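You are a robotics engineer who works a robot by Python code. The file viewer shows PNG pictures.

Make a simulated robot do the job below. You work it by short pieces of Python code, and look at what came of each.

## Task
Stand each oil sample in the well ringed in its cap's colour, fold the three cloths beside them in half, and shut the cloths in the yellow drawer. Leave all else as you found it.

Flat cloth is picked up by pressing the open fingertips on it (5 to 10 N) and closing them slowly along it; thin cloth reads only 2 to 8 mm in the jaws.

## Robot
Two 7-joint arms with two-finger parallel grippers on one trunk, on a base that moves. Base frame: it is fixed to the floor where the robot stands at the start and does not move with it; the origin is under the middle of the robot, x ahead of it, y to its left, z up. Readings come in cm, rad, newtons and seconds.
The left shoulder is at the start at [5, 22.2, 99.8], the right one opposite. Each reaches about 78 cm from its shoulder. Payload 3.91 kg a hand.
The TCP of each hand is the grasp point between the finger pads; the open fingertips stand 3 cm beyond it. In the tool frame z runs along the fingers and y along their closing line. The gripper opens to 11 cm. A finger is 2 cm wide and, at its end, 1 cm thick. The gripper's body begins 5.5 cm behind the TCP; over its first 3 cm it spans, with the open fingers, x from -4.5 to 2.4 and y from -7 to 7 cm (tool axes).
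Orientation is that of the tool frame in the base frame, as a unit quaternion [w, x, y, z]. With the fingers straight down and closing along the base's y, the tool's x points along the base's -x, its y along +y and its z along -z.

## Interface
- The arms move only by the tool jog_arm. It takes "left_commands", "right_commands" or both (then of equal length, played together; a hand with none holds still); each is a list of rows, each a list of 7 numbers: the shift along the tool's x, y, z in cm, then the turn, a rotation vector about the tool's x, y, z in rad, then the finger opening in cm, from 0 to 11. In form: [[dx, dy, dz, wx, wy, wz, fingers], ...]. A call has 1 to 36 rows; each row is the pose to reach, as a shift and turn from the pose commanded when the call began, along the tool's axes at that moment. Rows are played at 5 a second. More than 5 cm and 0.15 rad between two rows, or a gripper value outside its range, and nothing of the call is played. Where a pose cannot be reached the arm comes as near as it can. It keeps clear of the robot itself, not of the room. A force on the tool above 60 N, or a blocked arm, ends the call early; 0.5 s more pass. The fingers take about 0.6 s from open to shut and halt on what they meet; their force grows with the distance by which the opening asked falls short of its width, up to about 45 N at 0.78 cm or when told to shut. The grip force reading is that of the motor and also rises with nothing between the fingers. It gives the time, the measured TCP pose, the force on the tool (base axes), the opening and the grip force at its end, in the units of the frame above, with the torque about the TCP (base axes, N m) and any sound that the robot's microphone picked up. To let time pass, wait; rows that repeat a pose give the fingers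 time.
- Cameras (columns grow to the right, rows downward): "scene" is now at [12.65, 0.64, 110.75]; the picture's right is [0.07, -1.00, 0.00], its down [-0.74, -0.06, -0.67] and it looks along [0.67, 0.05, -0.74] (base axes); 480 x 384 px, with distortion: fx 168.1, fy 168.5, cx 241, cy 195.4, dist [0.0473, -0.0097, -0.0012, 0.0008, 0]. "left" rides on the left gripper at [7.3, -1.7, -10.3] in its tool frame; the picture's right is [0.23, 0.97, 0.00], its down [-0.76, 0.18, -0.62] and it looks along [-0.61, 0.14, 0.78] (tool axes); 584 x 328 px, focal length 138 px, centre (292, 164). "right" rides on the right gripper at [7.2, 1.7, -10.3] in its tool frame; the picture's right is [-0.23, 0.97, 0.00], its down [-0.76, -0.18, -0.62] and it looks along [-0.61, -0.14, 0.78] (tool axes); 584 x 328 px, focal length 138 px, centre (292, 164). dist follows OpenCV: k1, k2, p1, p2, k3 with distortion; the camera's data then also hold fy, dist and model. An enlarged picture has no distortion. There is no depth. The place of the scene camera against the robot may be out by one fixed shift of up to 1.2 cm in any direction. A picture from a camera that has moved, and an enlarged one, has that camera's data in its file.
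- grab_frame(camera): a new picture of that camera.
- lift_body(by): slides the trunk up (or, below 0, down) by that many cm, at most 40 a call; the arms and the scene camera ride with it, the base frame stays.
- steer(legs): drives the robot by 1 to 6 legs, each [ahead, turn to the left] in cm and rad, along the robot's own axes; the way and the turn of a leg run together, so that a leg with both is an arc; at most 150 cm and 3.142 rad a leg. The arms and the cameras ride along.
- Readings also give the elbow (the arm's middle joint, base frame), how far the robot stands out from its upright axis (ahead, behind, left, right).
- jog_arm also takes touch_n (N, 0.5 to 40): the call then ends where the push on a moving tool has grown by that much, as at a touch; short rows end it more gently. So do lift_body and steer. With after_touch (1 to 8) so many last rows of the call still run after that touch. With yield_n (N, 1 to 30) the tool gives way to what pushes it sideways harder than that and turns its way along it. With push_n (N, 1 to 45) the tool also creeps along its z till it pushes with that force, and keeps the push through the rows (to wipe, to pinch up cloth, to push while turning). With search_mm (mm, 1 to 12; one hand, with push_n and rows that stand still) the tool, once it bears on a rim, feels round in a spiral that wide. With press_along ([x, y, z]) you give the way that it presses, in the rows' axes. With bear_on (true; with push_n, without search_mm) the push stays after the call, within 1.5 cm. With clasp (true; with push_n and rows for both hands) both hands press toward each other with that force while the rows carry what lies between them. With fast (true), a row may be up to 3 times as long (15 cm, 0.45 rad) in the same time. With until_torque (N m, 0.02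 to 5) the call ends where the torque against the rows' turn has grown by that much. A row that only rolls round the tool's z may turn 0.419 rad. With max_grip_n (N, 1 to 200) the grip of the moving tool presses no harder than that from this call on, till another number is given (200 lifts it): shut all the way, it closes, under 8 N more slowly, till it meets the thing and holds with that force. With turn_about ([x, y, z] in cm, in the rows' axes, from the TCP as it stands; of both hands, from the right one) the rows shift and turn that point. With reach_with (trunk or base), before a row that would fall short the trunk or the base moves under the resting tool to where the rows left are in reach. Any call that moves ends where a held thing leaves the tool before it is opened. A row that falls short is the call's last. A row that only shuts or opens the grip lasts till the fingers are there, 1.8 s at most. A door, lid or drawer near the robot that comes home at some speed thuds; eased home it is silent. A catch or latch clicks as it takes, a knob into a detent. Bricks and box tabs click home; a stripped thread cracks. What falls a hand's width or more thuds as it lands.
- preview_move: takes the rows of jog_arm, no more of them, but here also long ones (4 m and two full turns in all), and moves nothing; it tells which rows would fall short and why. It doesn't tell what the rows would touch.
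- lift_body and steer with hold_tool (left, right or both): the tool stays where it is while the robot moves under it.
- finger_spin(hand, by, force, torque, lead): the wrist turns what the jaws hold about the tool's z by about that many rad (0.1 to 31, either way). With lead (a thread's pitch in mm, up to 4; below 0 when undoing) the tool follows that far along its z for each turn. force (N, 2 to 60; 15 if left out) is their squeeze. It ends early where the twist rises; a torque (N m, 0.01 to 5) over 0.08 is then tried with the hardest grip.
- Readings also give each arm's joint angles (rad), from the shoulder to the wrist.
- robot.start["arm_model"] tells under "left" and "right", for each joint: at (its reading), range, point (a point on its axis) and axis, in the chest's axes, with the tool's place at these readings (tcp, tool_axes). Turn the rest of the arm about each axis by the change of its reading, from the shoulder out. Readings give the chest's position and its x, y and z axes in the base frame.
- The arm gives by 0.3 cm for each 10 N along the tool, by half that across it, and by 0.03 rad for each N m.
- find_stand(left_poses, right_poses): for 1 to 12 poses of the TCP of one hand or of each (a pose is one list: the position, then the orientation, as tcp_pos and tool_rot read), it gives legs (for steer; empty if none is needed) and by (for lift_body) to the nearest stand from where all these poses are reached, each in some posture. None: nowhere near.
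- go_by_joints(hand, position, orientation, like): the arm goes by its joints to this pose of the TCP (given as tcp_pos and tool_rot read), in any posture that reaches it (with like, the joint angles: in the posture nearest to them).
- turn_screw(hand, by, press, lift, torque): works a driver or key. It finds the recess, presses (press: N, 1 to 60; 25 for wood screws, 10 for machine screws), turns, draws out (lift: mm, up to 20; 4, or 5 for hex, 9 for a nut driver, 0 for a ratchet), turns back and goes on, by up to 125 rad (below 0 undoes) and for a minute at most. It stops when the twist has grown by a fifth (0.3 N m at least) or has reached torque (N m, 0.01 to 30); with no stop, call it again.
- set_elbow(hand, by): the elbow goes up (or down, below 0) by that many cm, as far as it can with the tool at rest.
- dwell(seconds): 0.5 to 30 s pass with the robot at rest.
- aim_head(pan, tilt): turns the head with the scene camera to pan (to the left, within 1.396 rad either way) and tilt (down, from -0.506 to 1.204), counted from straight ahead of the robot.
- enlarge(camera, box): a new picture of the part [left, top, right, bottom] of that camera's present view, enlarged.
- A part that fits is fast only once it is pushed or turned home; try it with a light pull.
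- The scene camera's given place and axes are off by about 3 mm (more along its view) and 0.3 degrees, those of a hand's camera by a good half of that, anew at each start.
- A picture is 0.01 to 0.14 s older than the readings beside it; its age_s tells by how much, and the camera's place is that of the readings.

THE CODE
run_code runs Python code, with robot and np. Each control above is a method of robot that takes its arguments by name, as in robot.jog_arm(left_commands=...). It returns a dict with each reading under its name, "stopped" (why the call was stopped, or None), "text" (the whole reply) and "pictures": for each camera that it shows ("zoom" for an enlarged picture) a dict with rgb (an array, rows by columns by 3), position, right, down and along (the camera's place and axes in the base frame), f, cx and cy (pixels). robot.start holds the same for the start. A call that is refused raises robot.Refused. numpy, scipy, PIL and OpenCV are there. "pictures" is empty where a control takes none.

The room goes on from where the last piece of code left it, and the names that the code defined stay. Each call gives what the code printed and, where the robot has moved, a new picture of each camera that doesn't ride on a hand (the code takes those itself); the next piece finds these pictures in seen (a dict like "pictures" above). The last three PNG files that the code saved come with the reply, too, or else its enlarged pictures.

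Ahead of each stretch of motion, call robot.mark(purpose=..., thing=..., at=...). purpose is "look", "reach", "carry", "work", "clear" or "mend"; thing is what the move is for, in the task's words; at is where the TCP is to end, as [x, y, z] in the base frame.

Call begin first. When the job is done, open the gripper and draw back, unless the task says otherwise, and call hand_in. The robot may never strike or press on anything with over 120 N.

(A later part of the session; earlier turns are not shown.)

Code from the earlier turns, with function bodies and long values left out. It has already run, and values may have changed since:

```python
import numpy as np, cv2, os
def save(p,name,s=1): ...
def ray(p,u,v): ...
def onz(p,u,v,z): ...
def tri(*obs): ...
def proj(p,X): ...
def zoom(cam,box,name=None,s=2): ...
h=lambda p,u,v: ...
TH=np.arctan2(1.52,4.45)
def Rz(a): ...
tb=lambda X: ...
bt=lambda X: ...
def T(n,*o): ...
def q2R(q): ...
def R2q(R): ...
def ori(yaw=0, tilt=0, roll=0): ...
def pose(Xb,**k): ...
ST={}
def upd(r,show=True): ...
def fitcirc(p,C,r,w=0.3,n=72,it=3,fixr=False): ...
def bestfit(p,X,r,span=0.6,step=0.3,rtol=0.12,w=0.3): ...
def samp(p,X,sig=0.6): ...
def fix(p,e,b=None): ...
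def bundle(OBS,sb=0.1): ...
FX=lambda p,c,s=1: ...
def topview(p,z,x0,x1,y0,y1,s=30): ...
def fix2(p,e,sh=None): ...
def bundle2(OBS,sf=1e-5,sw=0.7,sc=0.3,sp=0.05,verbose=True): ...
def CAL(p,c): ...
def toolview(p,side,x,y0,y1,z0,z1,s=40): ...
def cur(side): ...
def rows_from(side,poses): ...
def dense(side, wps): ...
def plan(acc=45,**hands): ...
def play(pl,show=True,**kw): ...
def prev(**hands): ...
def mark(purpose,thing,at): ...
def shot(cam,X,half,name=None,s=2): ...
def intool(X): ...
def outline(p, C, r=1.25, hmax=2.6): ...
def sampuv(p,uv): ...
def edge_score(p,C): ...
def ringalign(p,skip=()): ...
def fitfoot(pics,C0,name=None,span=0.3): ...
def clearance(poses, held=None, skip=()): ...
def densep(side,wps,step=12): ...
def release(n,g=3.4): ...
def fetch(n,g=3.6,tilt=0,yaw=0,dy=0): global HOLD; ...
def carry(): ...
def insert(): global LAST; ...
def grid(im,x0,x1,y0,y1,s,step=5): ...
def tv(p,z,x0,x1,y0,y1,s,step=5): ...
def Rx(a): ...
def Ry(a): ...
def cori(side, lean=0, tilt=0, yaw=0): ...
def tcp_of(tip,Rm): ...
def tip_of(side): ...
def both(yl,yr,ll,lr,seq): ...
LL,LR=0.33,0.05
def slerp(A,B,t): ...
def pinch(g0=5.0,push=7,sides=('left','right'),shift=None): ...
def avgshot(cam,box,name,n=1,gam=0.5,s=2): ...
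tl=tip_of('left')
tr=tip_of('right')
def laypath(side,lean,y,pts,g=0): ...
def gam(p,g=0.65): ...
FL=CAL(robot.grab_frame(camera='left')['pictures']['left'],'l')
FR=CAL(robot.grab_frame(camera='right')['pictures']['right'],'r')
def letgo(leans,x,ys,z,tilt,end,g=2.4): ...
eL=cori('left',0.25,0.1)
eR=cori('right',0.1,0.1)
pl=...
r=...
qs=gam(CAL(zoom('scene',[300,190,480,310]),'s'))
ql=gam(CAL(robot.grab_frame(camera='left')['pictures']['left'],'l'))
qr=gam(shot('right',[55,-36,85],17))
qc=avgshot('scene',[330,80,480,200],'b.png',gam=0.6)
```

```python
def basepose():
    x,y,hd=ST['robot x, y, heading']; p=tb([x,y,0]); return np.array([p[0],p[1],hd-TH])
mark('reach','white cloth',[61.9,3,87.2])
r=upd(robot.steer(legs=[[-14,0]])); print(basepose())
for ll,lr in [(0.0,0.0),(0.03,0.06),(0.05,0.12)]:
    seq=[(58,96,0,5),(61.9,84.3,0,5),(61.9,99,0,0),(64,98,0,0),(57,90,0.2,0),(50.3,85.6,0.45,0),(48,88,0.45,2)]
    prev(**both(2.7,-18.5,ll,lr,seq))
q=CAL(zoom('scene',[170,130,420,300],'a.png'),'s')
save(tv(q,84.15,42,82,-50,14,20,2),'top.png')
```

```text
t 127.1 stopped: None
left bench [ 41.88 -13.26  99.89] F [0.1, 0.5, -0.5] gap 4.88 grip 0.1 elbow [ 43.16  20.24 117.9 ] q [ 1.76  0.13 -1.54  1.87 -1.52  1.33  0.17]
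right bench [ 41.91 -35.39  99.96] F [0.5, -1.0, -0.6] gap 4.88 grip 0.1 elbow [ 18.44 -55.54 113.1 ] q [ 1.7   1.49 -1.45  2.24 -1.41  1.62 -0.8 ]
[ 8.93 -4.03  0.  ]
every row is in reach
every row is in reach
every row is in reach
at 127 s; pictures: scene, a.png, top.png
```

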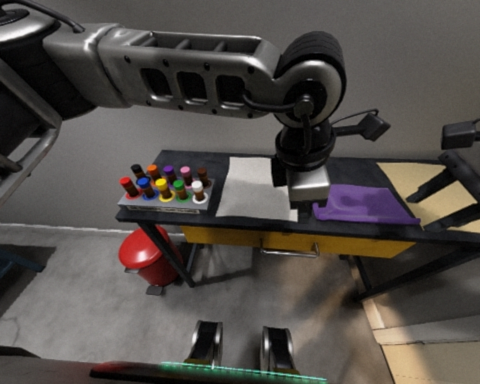

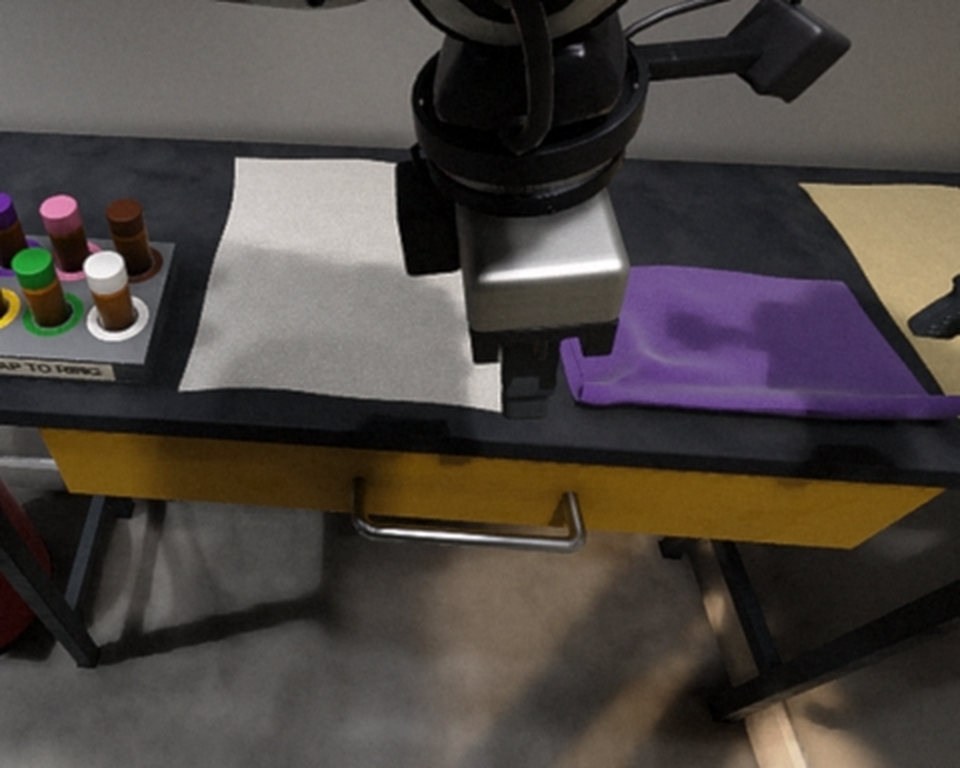

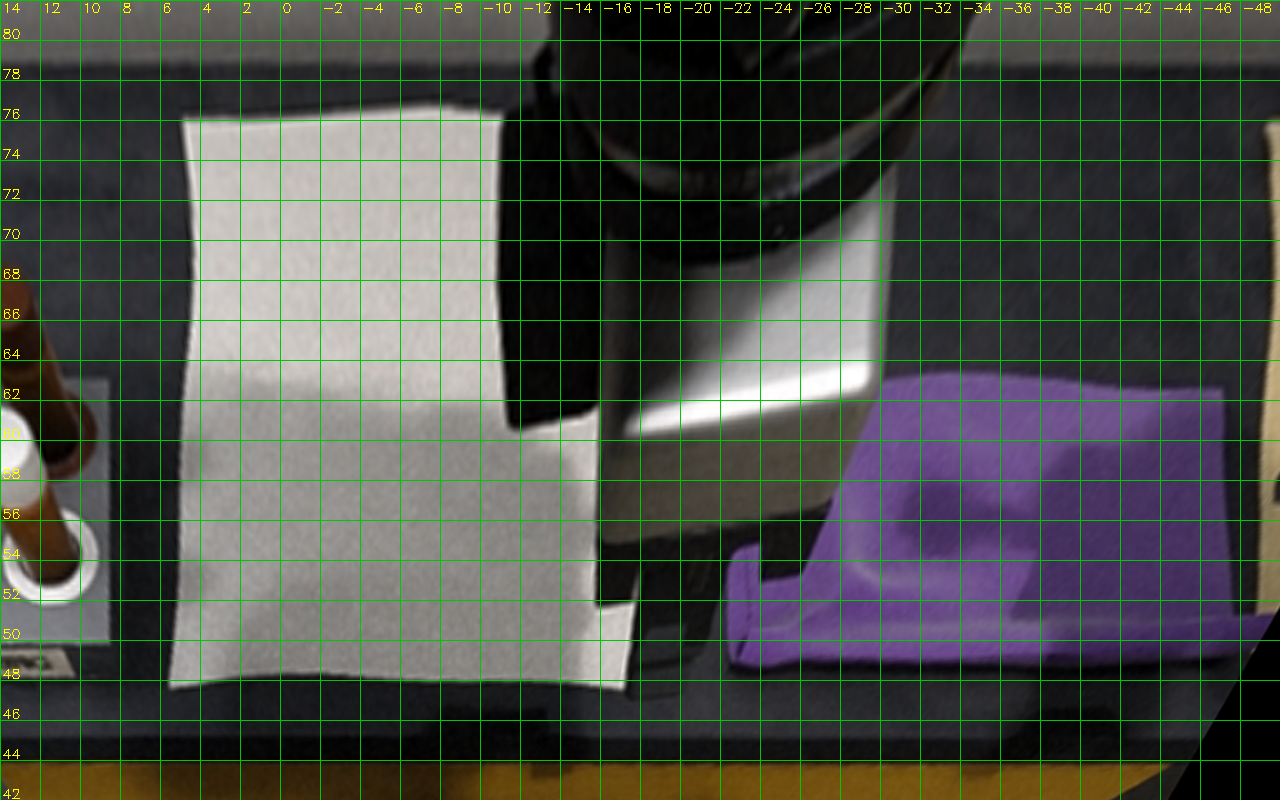

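```python
# camera housing's reach in the tool frame, from the earlier picture
t0=bt([55.71,-13.22,99.91]); o,d=ray(*h(qc,405,295)); o=eL.T@(o-t0); d=eL.T@d
for yy in(0.3,-0.7,-1.7): print('housing tip',o+d*(yy-o[1])/d[1])
LL,LR=0.03,0.12
a=cori('left',LL); b=cori('right',LR)
TL=np.array([61.95,2.5,84.15+0.9*np.sin(LL)]); TR=np.array([61.5,-18.4,84.15+0.9*np.sin(LR)])
wl=[(tcp_of(TL+[-1,-0.5,9],a),a,5.0,5,20),(tcp_of(TL+[0,0,0.5],a),None,None,0,10)]
wr=[(tcp_of(TR+[-1,-1,9],b),b,5.0,5,20),(tcp_of(TR+[0,0,0.5],b),None,None,0,10)]
pl=plan(left=wl,right=wr)
print(clearance(densep('left',wl)), len(pl['left']))
r=prev(**pl)
if 'every row is in reach' in r['text']:
    mark('reach','white cloth',tcp_of(TL,a))
    r=play(pl)
    shot('left',TL,7,'a.png'); shot('right',TR,7,'b.png'); shot('scene',[60,-8,92],18,'c.png')
```

```text
housing tip [  8.78   0.3  -12.69]
housing tip [  9.42  -0.7  -11.92]
housing tip [ 10.05  -1.7  -11.15]
5.372361695910965 12
every row is in reach
t 129.9 rows 12 stopped: None {"left joints allow a turn about the tool's z of": [2.269, -3.665], "right joints allow a turn about the tool's z of": [3.665, -2.094]}
  left [61.91  2.6  87.59] err [-0.04  0.01 -0.09] 0.005 F [-0.4, -0.4, 1.4] gap 4.88 grip 0.1 elbow [ 43.    24.41 110.9 ]
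  right [ 61.51 -18.85  87.7 ] err [ 0.01 -0.09 -0.04] 0.003 F [-1.3, 0.0, -1.0] gap 4.88 grip 0.1 elbow [ 40.05 -40.21 109.3 ]
at 130 s; pictures: scene, a.png, b.png, c.png
```

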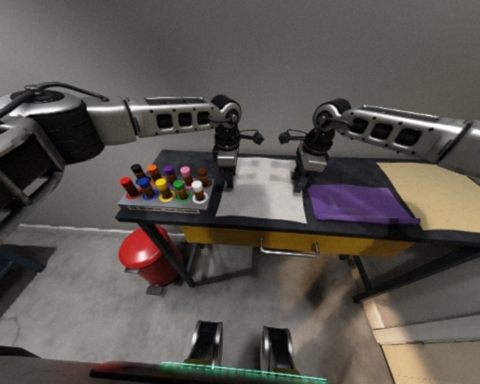

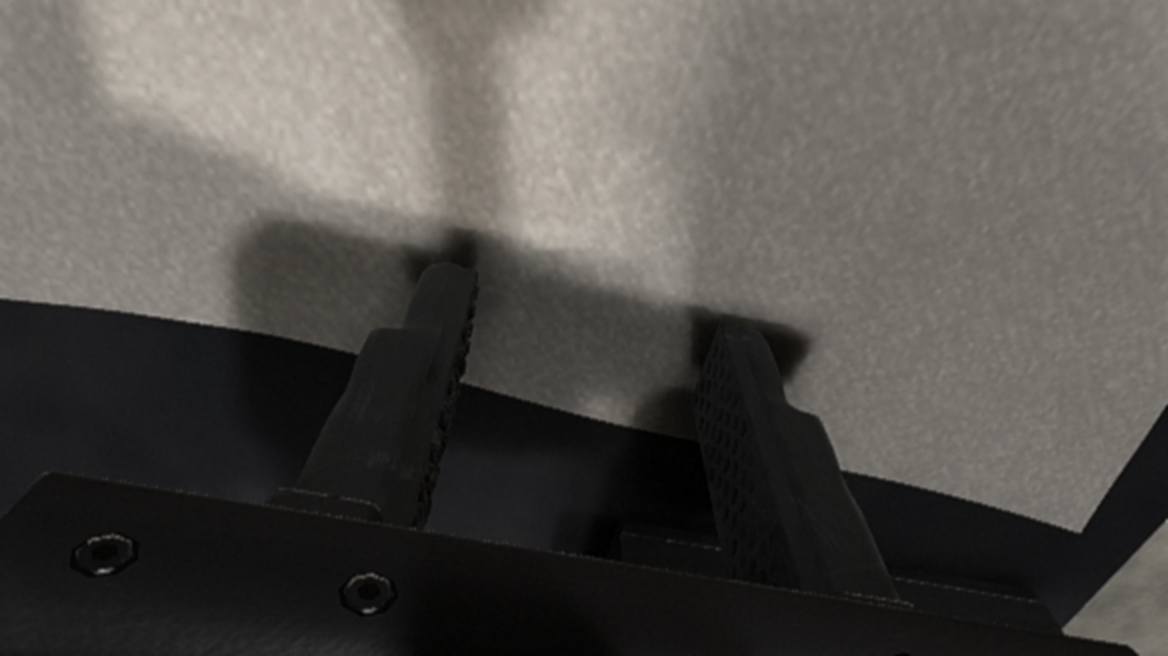

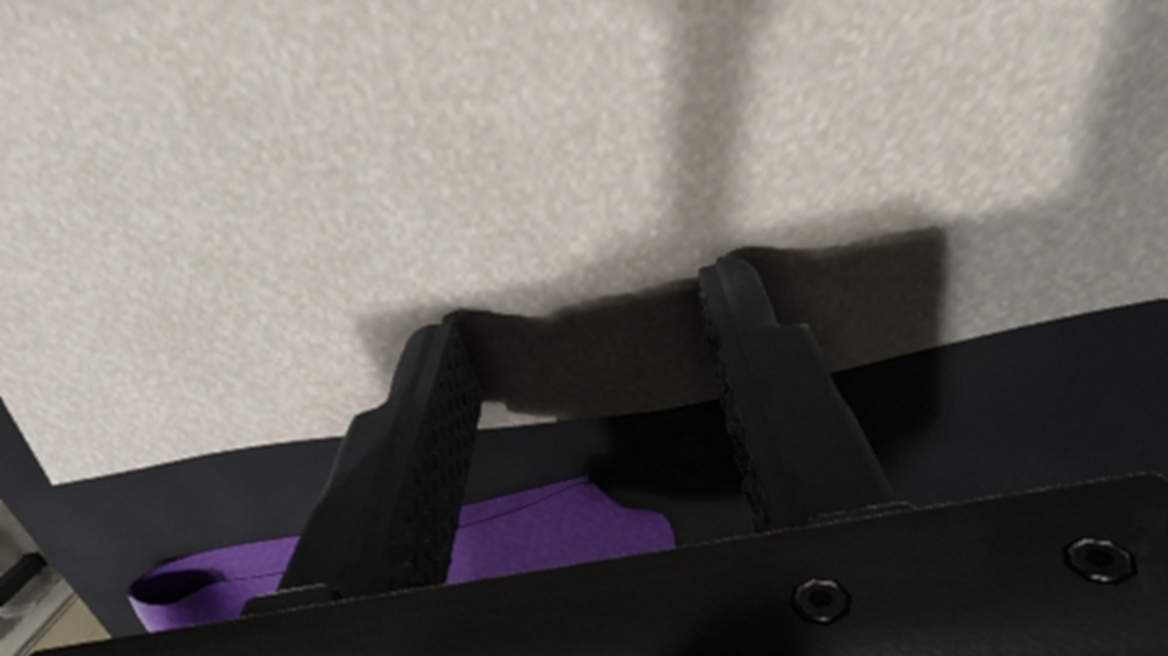

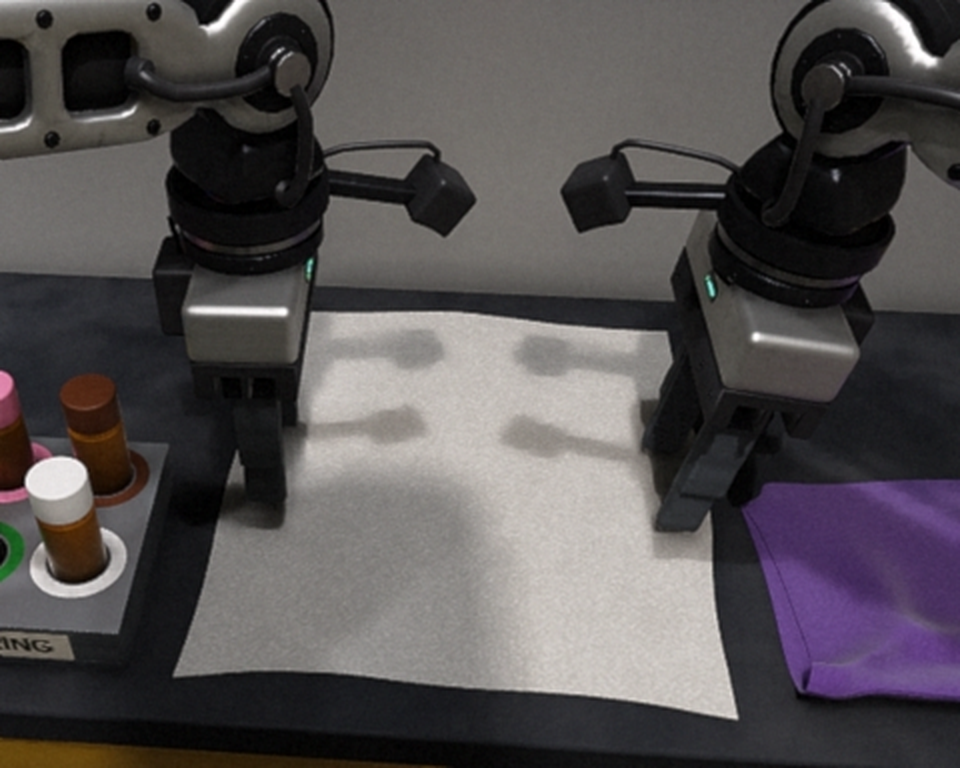

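```python
def pinch(g0=5.0,push=7,sides=('left','right'),n=7):
    gs=[g0]*3+list(np.linspace(g0,0,n+1)[1:])
    pl={}
    for s in sides:
        p,Rm=cur(s); pl[s]=[(p,Rm,g) for g in gs]
    return play(pl,push_n=push)
mark('work','white cloth',tcp_of(TL,a))
r=pinch()
print(tip_of('left'),tip_of('right'))
avgshot('left',[235,60,375,190],'a.png',gam=0.7); avgshot('right',[210,60,350,190],'b.png',gam=0.7); shot('scene',[60,-8,86],14,'c.png')
```

```text
t 132.8 rows 10 stopped: None {'left_mean force': [-0.8, 1.05, 4.85], 'right_mean force': [-1.32, -1.88, 5.83], "left joints allow a turn about the tool's z of": [2.269, -3.665], "right joints allow a turn about the tool's z of": [3.665, -2.094]}
  left [61.86  2.56 87.16] err [-0.05 -0.03 -0.43] 0.009 F [0.3, 1.0, 6.4] gap 0.2 grip 37.6 elbow [ 43.    24.41 110.7 ]
  right [ 61.43 -18.61  87.33] err [-0.07  0.25 -0.37] 0.005 F [-2.2, -1.1, 7.2] gap 0.2 grip 42.9 elbow [ 40.12 -40.02 109.1 ]
[61.87  2.47 84.16] [ 61.44 -18.25  84.35]
at 133 s; pictures: scene, a.png, b.png, c.png
```

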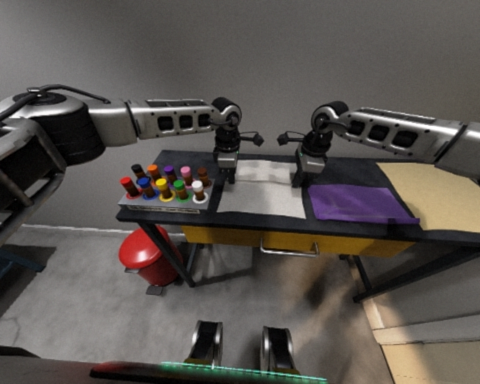

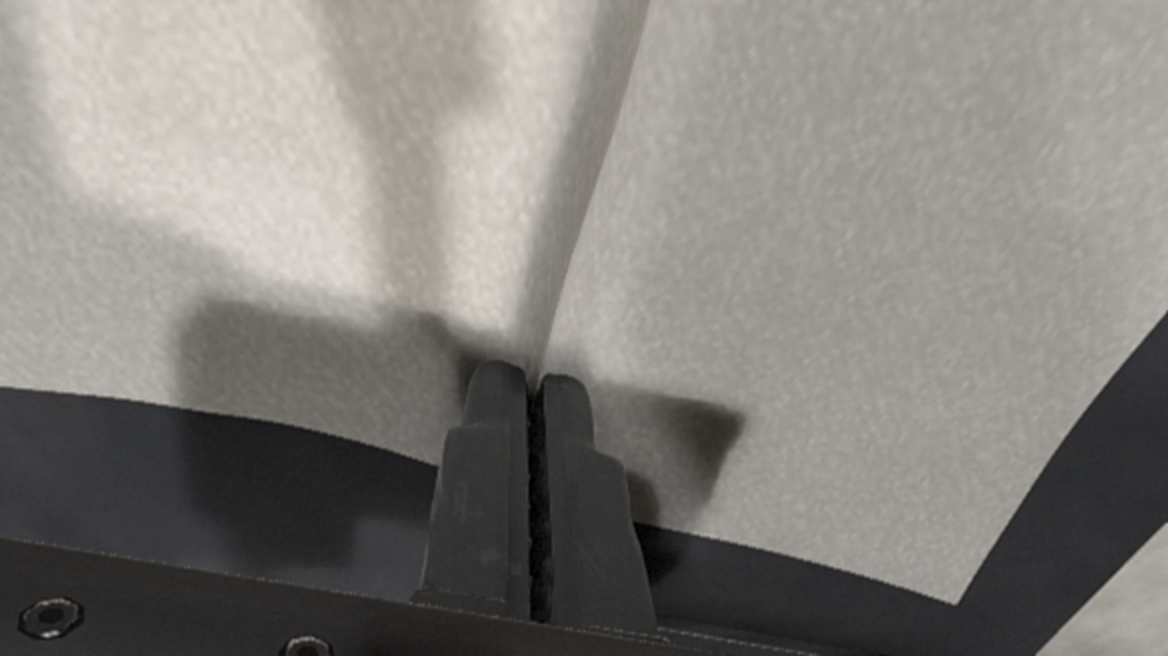

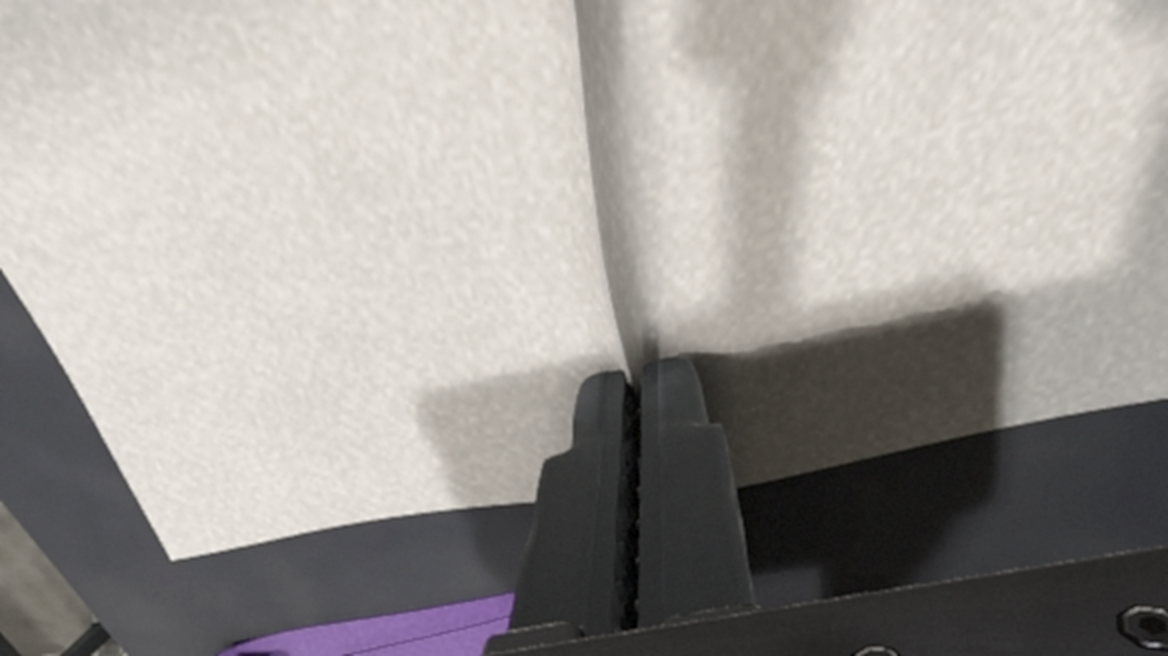

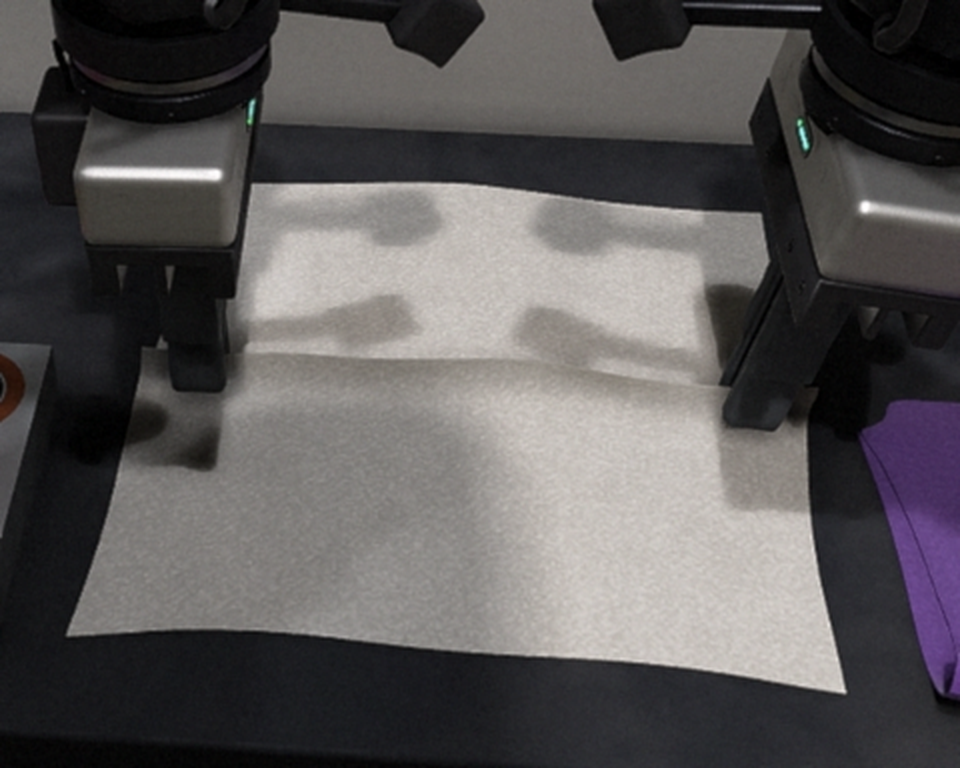

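```python
tl=tip_of('left'); tr=tip_of('right')
def liftpath(side,Rm,t,xe,ze):
    return [(tcp_of([t[0],t[1],ze-0.6],Rm),Rm,0,1.2,12),(tcp_of([xe,t[1],ze],Rm),Rm,0,0,7)]
mark('work','white cloth',tcp_of([63.8,tl[1],99],a))
r=play(plan(left=liftpath('left',a,tl,63.8,99),right=liftpath('right',b,tr,63.8,99)))
avgshot('left',[150,0,450,200],'a.png',gam=0.7); avgshot('right',[140,0,440,200],'b.png',gam=0.7); shot('scene',[62,-8,91],14,'c.png')
```

```text
t 135.7 rows 9 stopped: None {"left joints allow a turn about the tool's z of": [2.094, -3.84], "right joints allow a turn about the tool's z of": [3.84, -2.094]}
  left [ 63.97   2.58 101.6 ] err [ 0.17  0.02 -0.4 ] 0.002 F [-1.5, -1.5, 0.9] gap 0.2 grip 37.5 elbow [ 42.92  22.64 117.5 ]
  right [ 63.84 -18.69 101.52] err [ 0.04 -0.08 -0.46] 0.005 F [-1.6, -0.4, 0.5] gap 0.2 grip 42.5 elbow [ 41.11 -38.03 115.5 ]
at 137 s; pictures: scene, a.png, b.png, c.png
```

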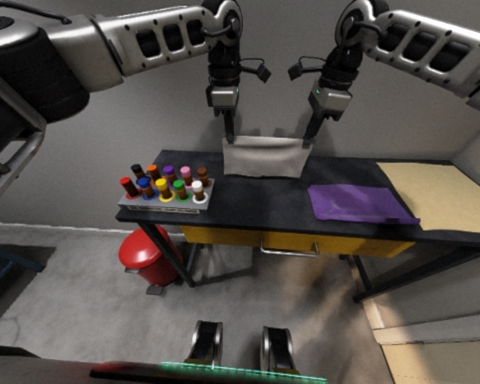

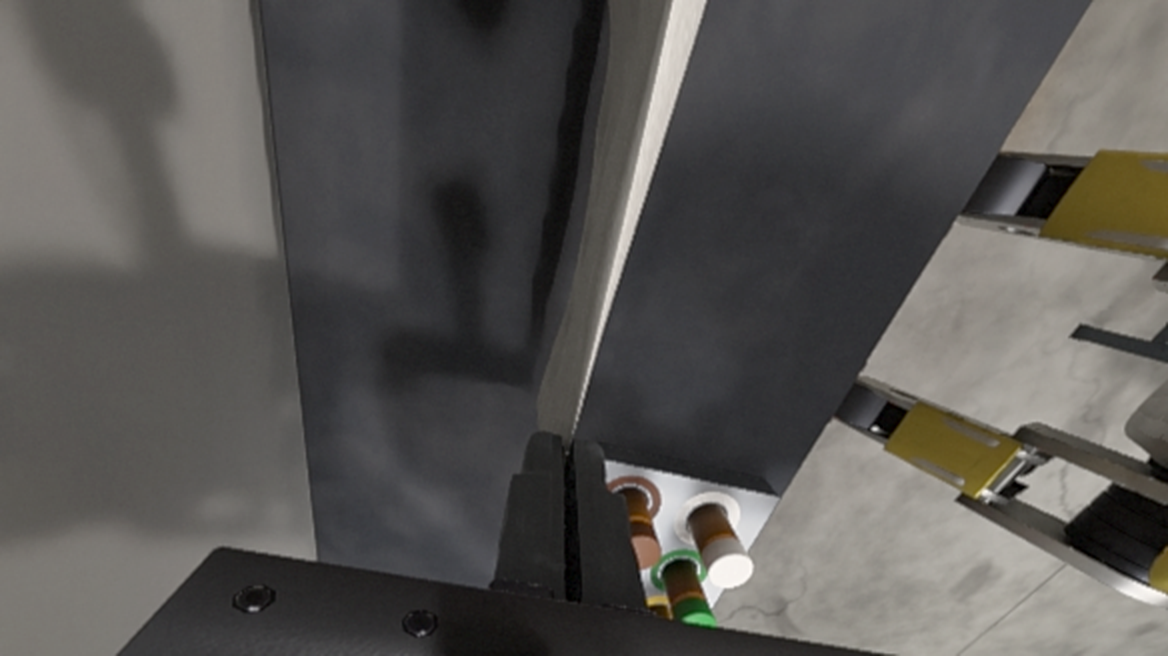

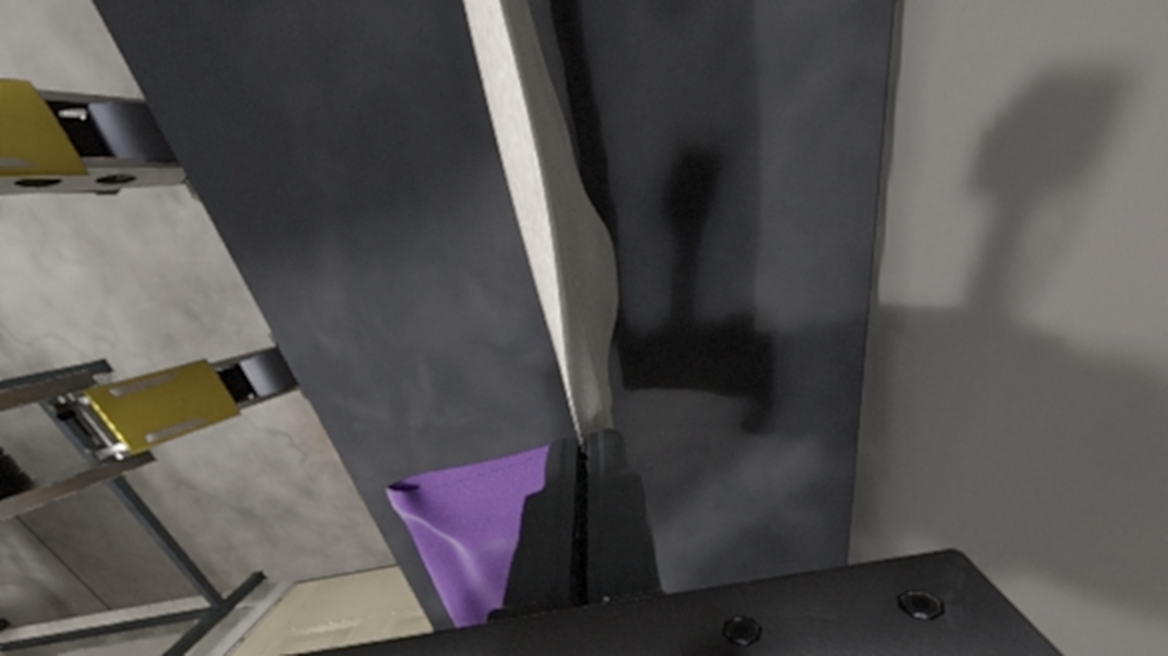

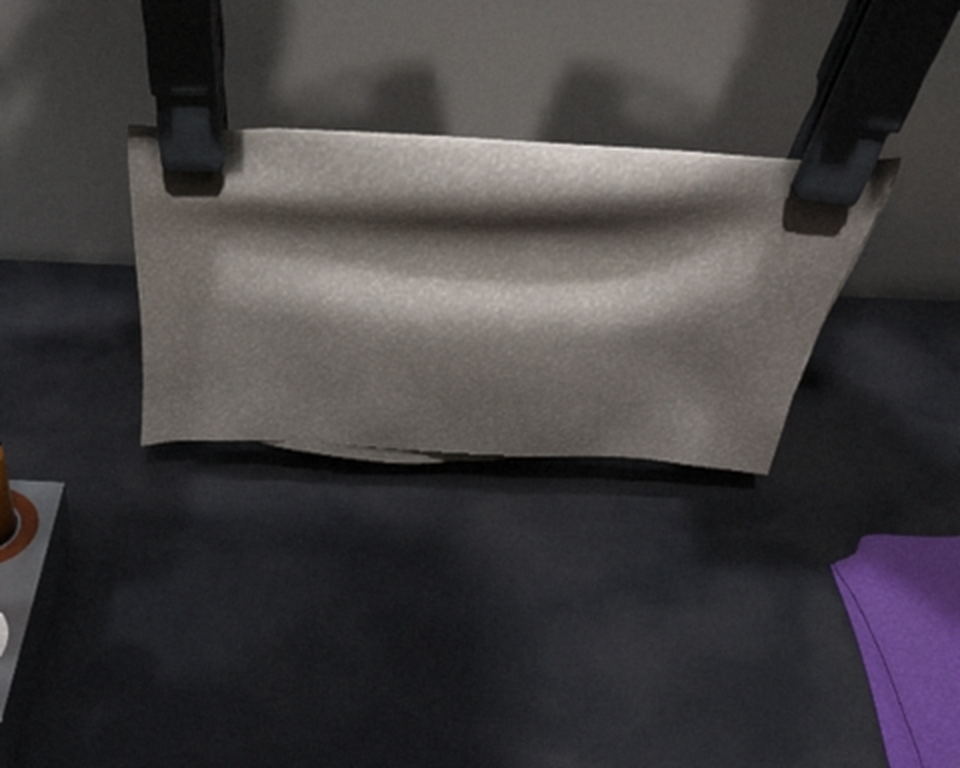

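```python
pts=[(61.2,96.5,0.08,2,8),(51.7,87.5,0.4,2,9),(50.4,85.6,0.45,0,6)]
pl=plan(left=laypath('left',LL,tl[1],pts),right=laypath('right',LR,tr[1]-0.15,pts))
r=prev(**pl)
if 'every row is in reach' in r['text']:
    mark('work','white cloth',pl['left'][-1][0]); r=play(pl)
    ql=gam(CAL(zoom('left',[150,0,400,170],'a.png'),'l'),0.8); qr=gam(CAL(zoom('right',[190,0,440,170],'b.png'),'r'),0.8)
    save(np.concatenate([tv(ql,84.3,44,68,-8,10,35,2),tv(qr,84.3,44,68,-25,-7,35,2)],1),'top.png')
```

```text
every row is in reach
t 140.3 rows 13 stopped: None {"left joints allow a turn about the tool's z of": [3.665, -3.665], "right joints allow a turn about the tool's z of": [4.014, -3.316]}
  left [49.08  2.56 88.37] err [-0.01 -0.    0.05] 0.007 F [1.7, 1.1, 1.4] gap 0.2 grip 37.3 elbow [ 40.83  31.07 112.7 ]
  right [ 49.07 -18.7   88.38] err [-0.03  0.06  0.03] 0.005 F [-0.7, -1.4, 0.0] gap 0.2 grip 42.2 elbow [ 33.16 -48.63 109.1 ]
at 140 s; pictures: scene, a.png, b.png, top.png
```

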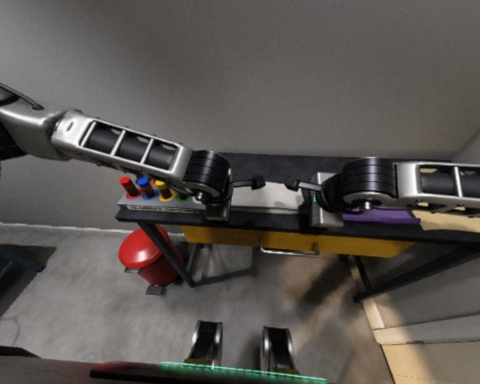

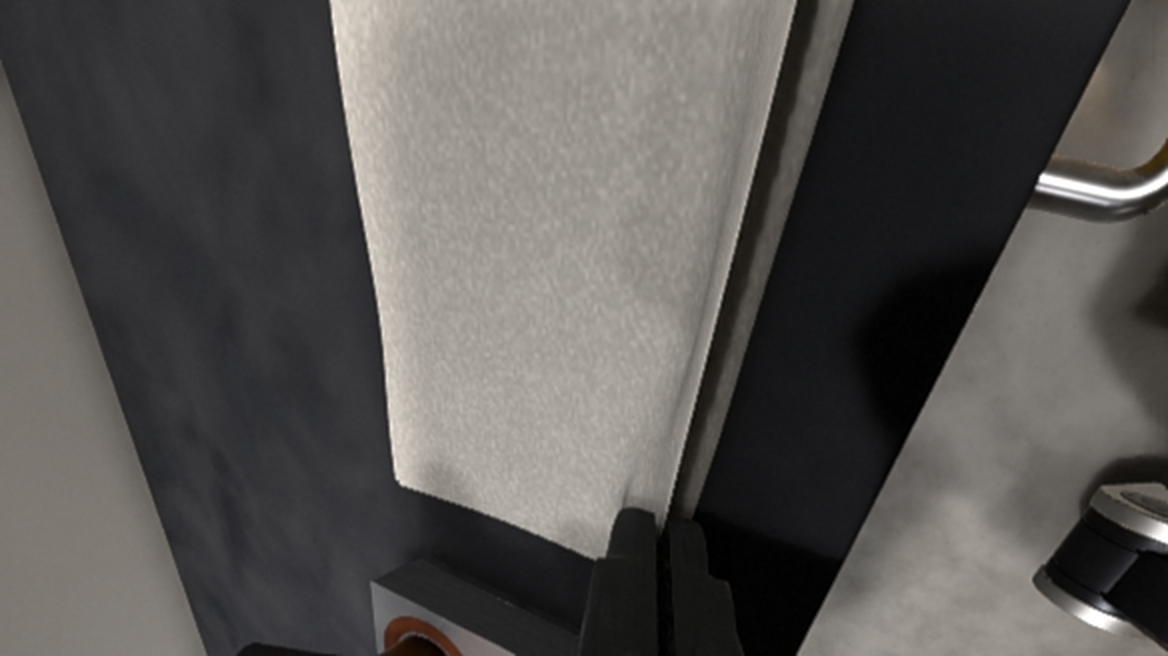

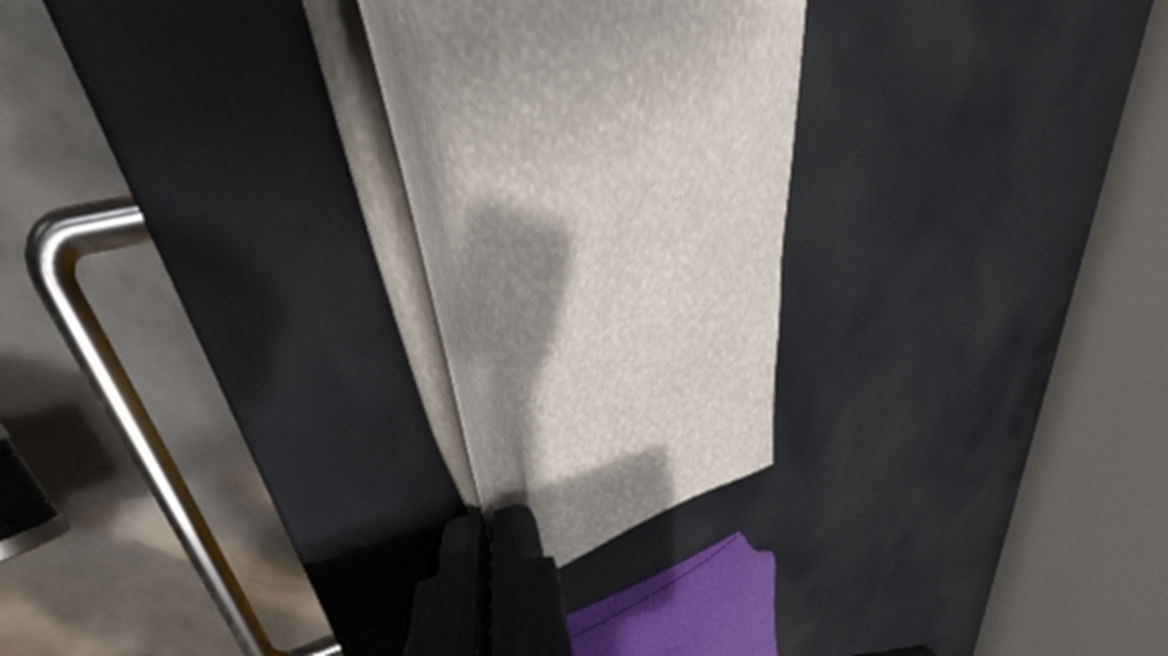

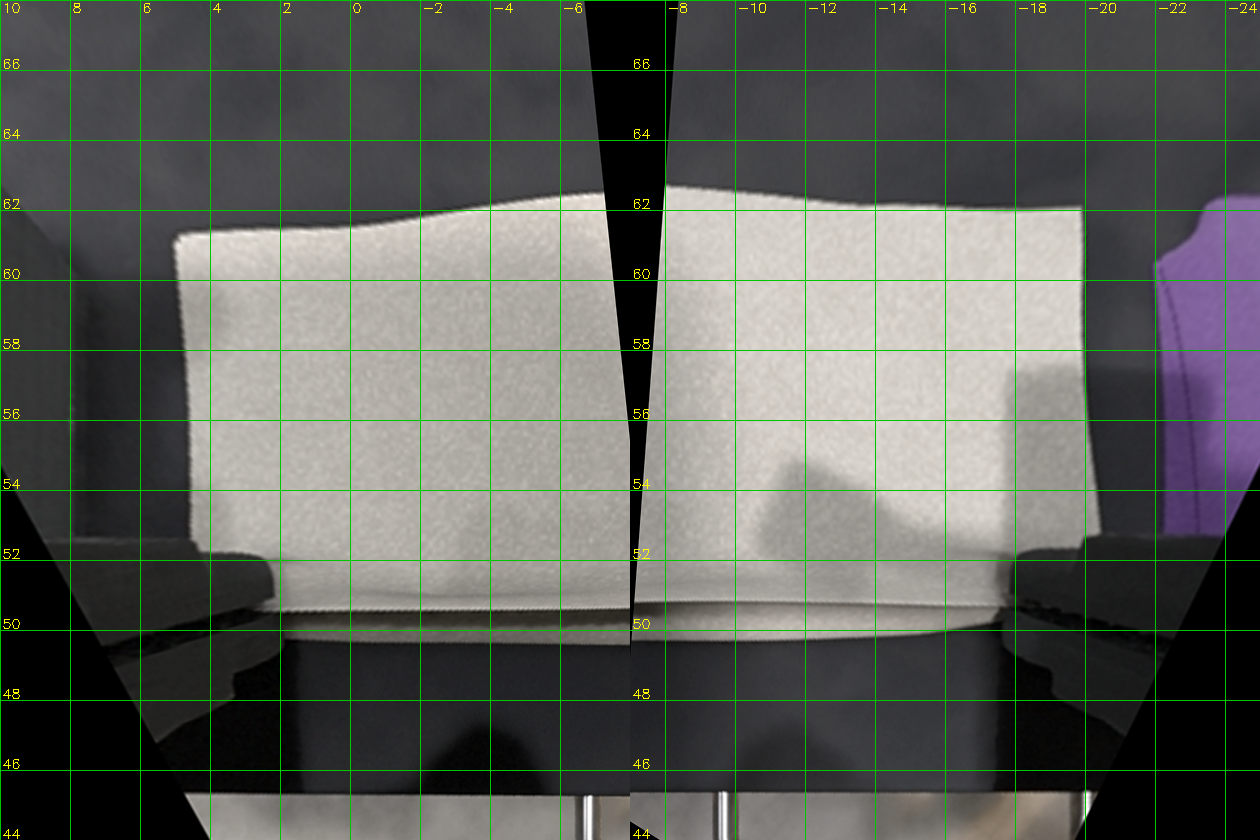

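```python
def letgo(leans,x,ys,z,tilt,end,g=2.4,drag=0.8):
    W={}
    for s in ('left','right'):
        R1=cori(s,leans[s],tilt); y=ys[s]; z0=z+0.6*np.sin(leans[s])
        W[s]=[(tcp_of([x-drag,y,z0],R1),R1,0,0,5),(tcp_of([x-drag-0.2,y,z0+0.3],R1),R1,g,0.3,5),(tcp_of([x-drag-1.5,y,z0+2.6],R1),R1,g+0.6,2,10),end[s]]
    return plan(**W)
eL=cori('left',0.12,0.0,yaw=0.2); eR=cori('right',0.05,0.0,yaw=0.2)
pl=letgo({'left':LL,'right':LR},50.4,{'left':tl[1],'right':tr[1]-0.15},85.6,0.45,
   {'left':(tcp_of([47,-2,96],eL),eL,5.0,0,18),'right':(tcp_of([51,-23,96],eR),eR,5.0,0,18)})
print(clearance(pl['left']))
r=prev(**pl)
if 'every row is in reach' in r['text']:
    mark('clear','white cloth',pl['left'][-1][0]); r=play(pl)
    shot('scene',[56,-15,85],22,'c.png')
    ql=gam(CAL(robot.grab_frame(camera='left')['pictures']['left'],'l')); save(ql,'a.png',2)
    qr=gam(CAL(robot.grab_frame(camera='right')['pictures']['right'],'r')); save(qr,'b.png',2)
```

```text
5.4628462675858875
every row is in reach
t 143.0 rows 11 stopped: None {"left joints allow a turn about the tool's z of": [2.967, -2.967], "right joints allow a turn about the tool's z of": [3.665, -2.269]}
  left [46.89 -1.62 99.02] err [-0.04  0.02  0.04] 0.004 F [-0.1, 1.7, -0.9] gap 4.84 grip 0.1 elbow [ 41.39  28.98 116.5 ]
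  right [ 51.05 -23.15  99.03] err [ 0.02 -0.01  0.03] 0.005 F [-0.6, -1.5, 1.9] gap 4.84 grip 0.1 elbow [ 34.62 -47.44 114.8 ]
at 143 s; pictures: scene, c.png, a.png, b.png
```

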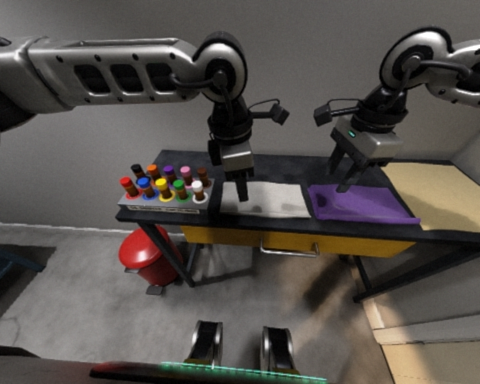

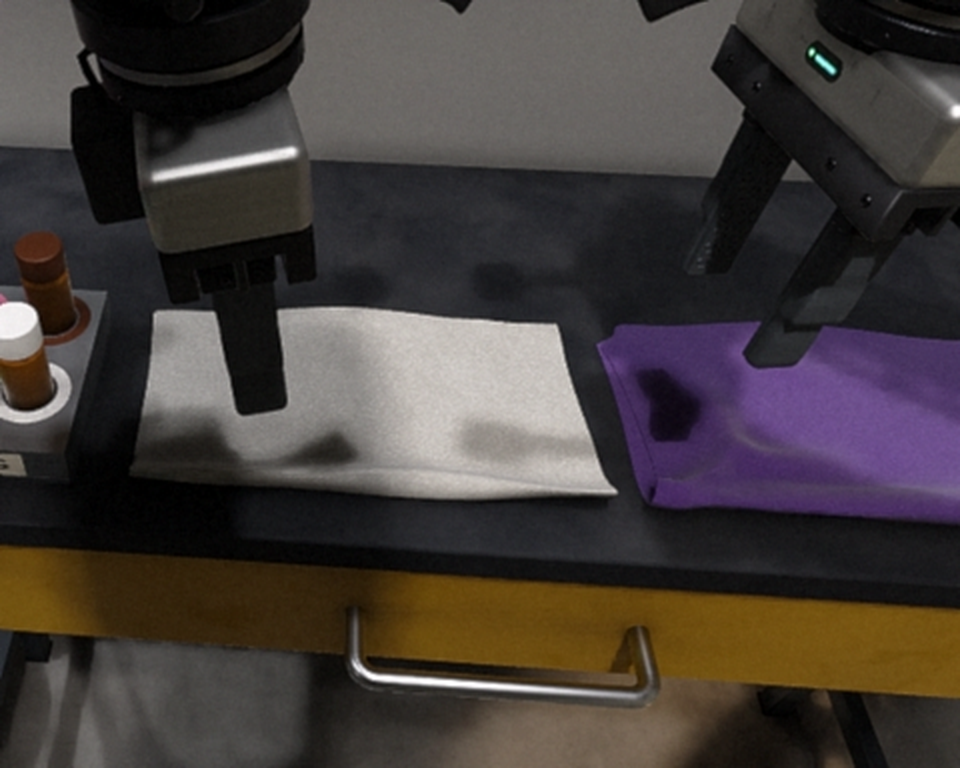

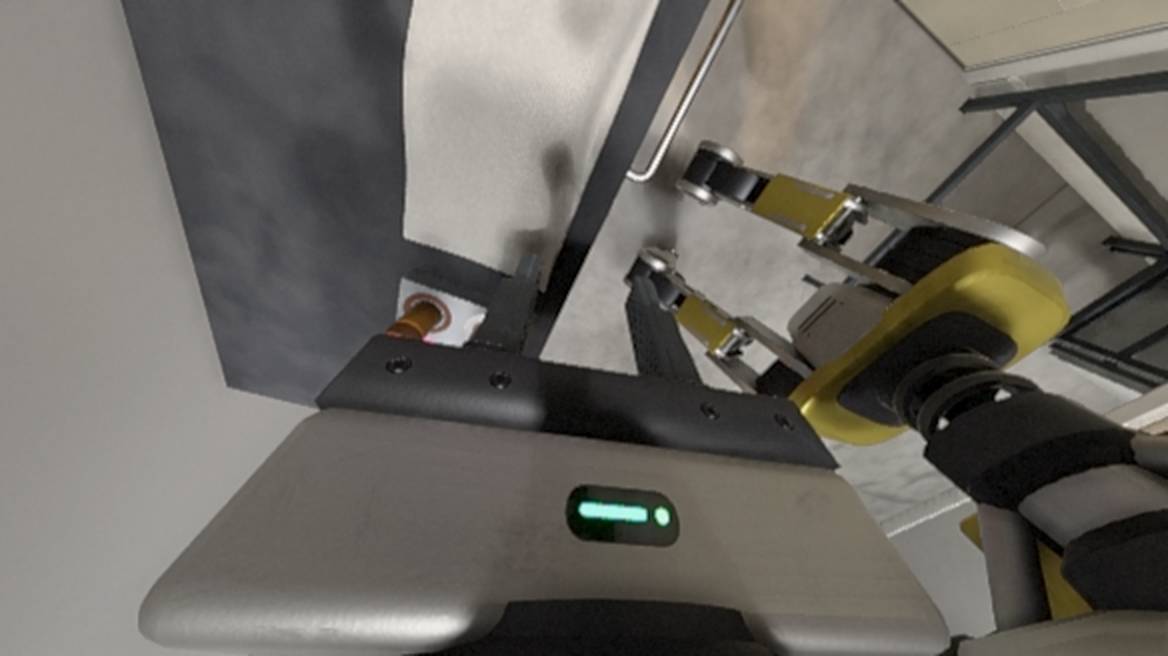

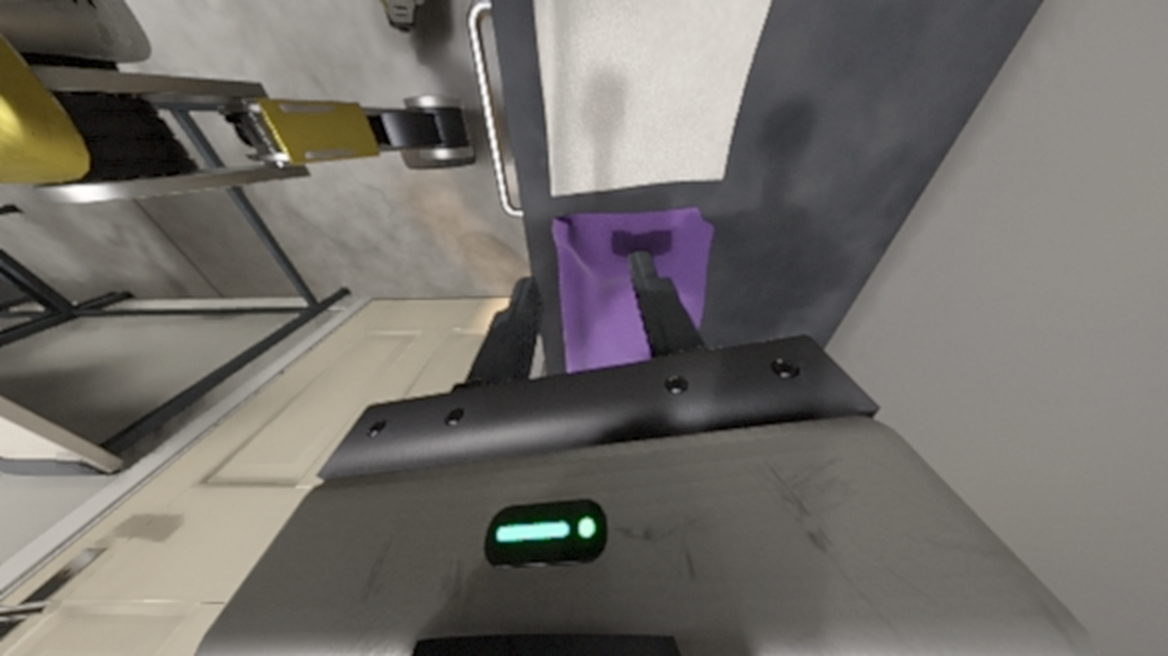

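```python
print('rear table foot',tb(onz(*h(qr,345,292),0)),tb(onz(*h(ql,965,108),0)), 'other foot',tb(onz(*h(ql,808,277),0)))
print('door foot',tb(onz(*h(qr,372,299),0)),tb(onz(*h(qr,500,298),0)))
o,d=ray(*h(qr,60,590)); o=tb(o); d=tb(d); print('door handle',o+d*(-77-o[1])/d[1])
bp=basepose()
for n,o1,o2 in [('thigh plate outer corner',(862,186),(305,173)),('thigh plate inner',(801,243),(259,84)),('knee',(712,172),(440,130)),('yellow cover front',(765,195),(368,128))]:
    X,e=tri(h(ql,*o1),h(qr,*o2)); print(n,tb(X)-[bp[0],bp[1],0],e)
qa=gam(CAL(zoom('left',[370,80,560,250]),'l')); save(qa,'a.png',2)
qb=gam(CAL(zoom('right',[0,0,200,115]),'r')); save(qb,'b.png',2)
```

```text
rear table foot [-59.58 -72.59   0.  ] [-59.01 -71.71   0.  ] other foot [-58.79  -8.43   0.  ]
door foot [-49.05 -76.47  -0.  ] [  9.87 -77.4    0.  ]
door handle [-39.81 -77.    98.44]
thigh plate outer corner [  5.89 -15.73  70.17] [0.58, 0.58]
thigh plate inner [ 5.83 -7.08 69.07] [0.1, 0.1]
knee [ 16.18 -11.65  49.73] [0.13, 0.13]
yellow cover front [ 10.28 -11.2   60.22] [0.17, 0.17]
at 143 s; pictures: a.png, b.png
```

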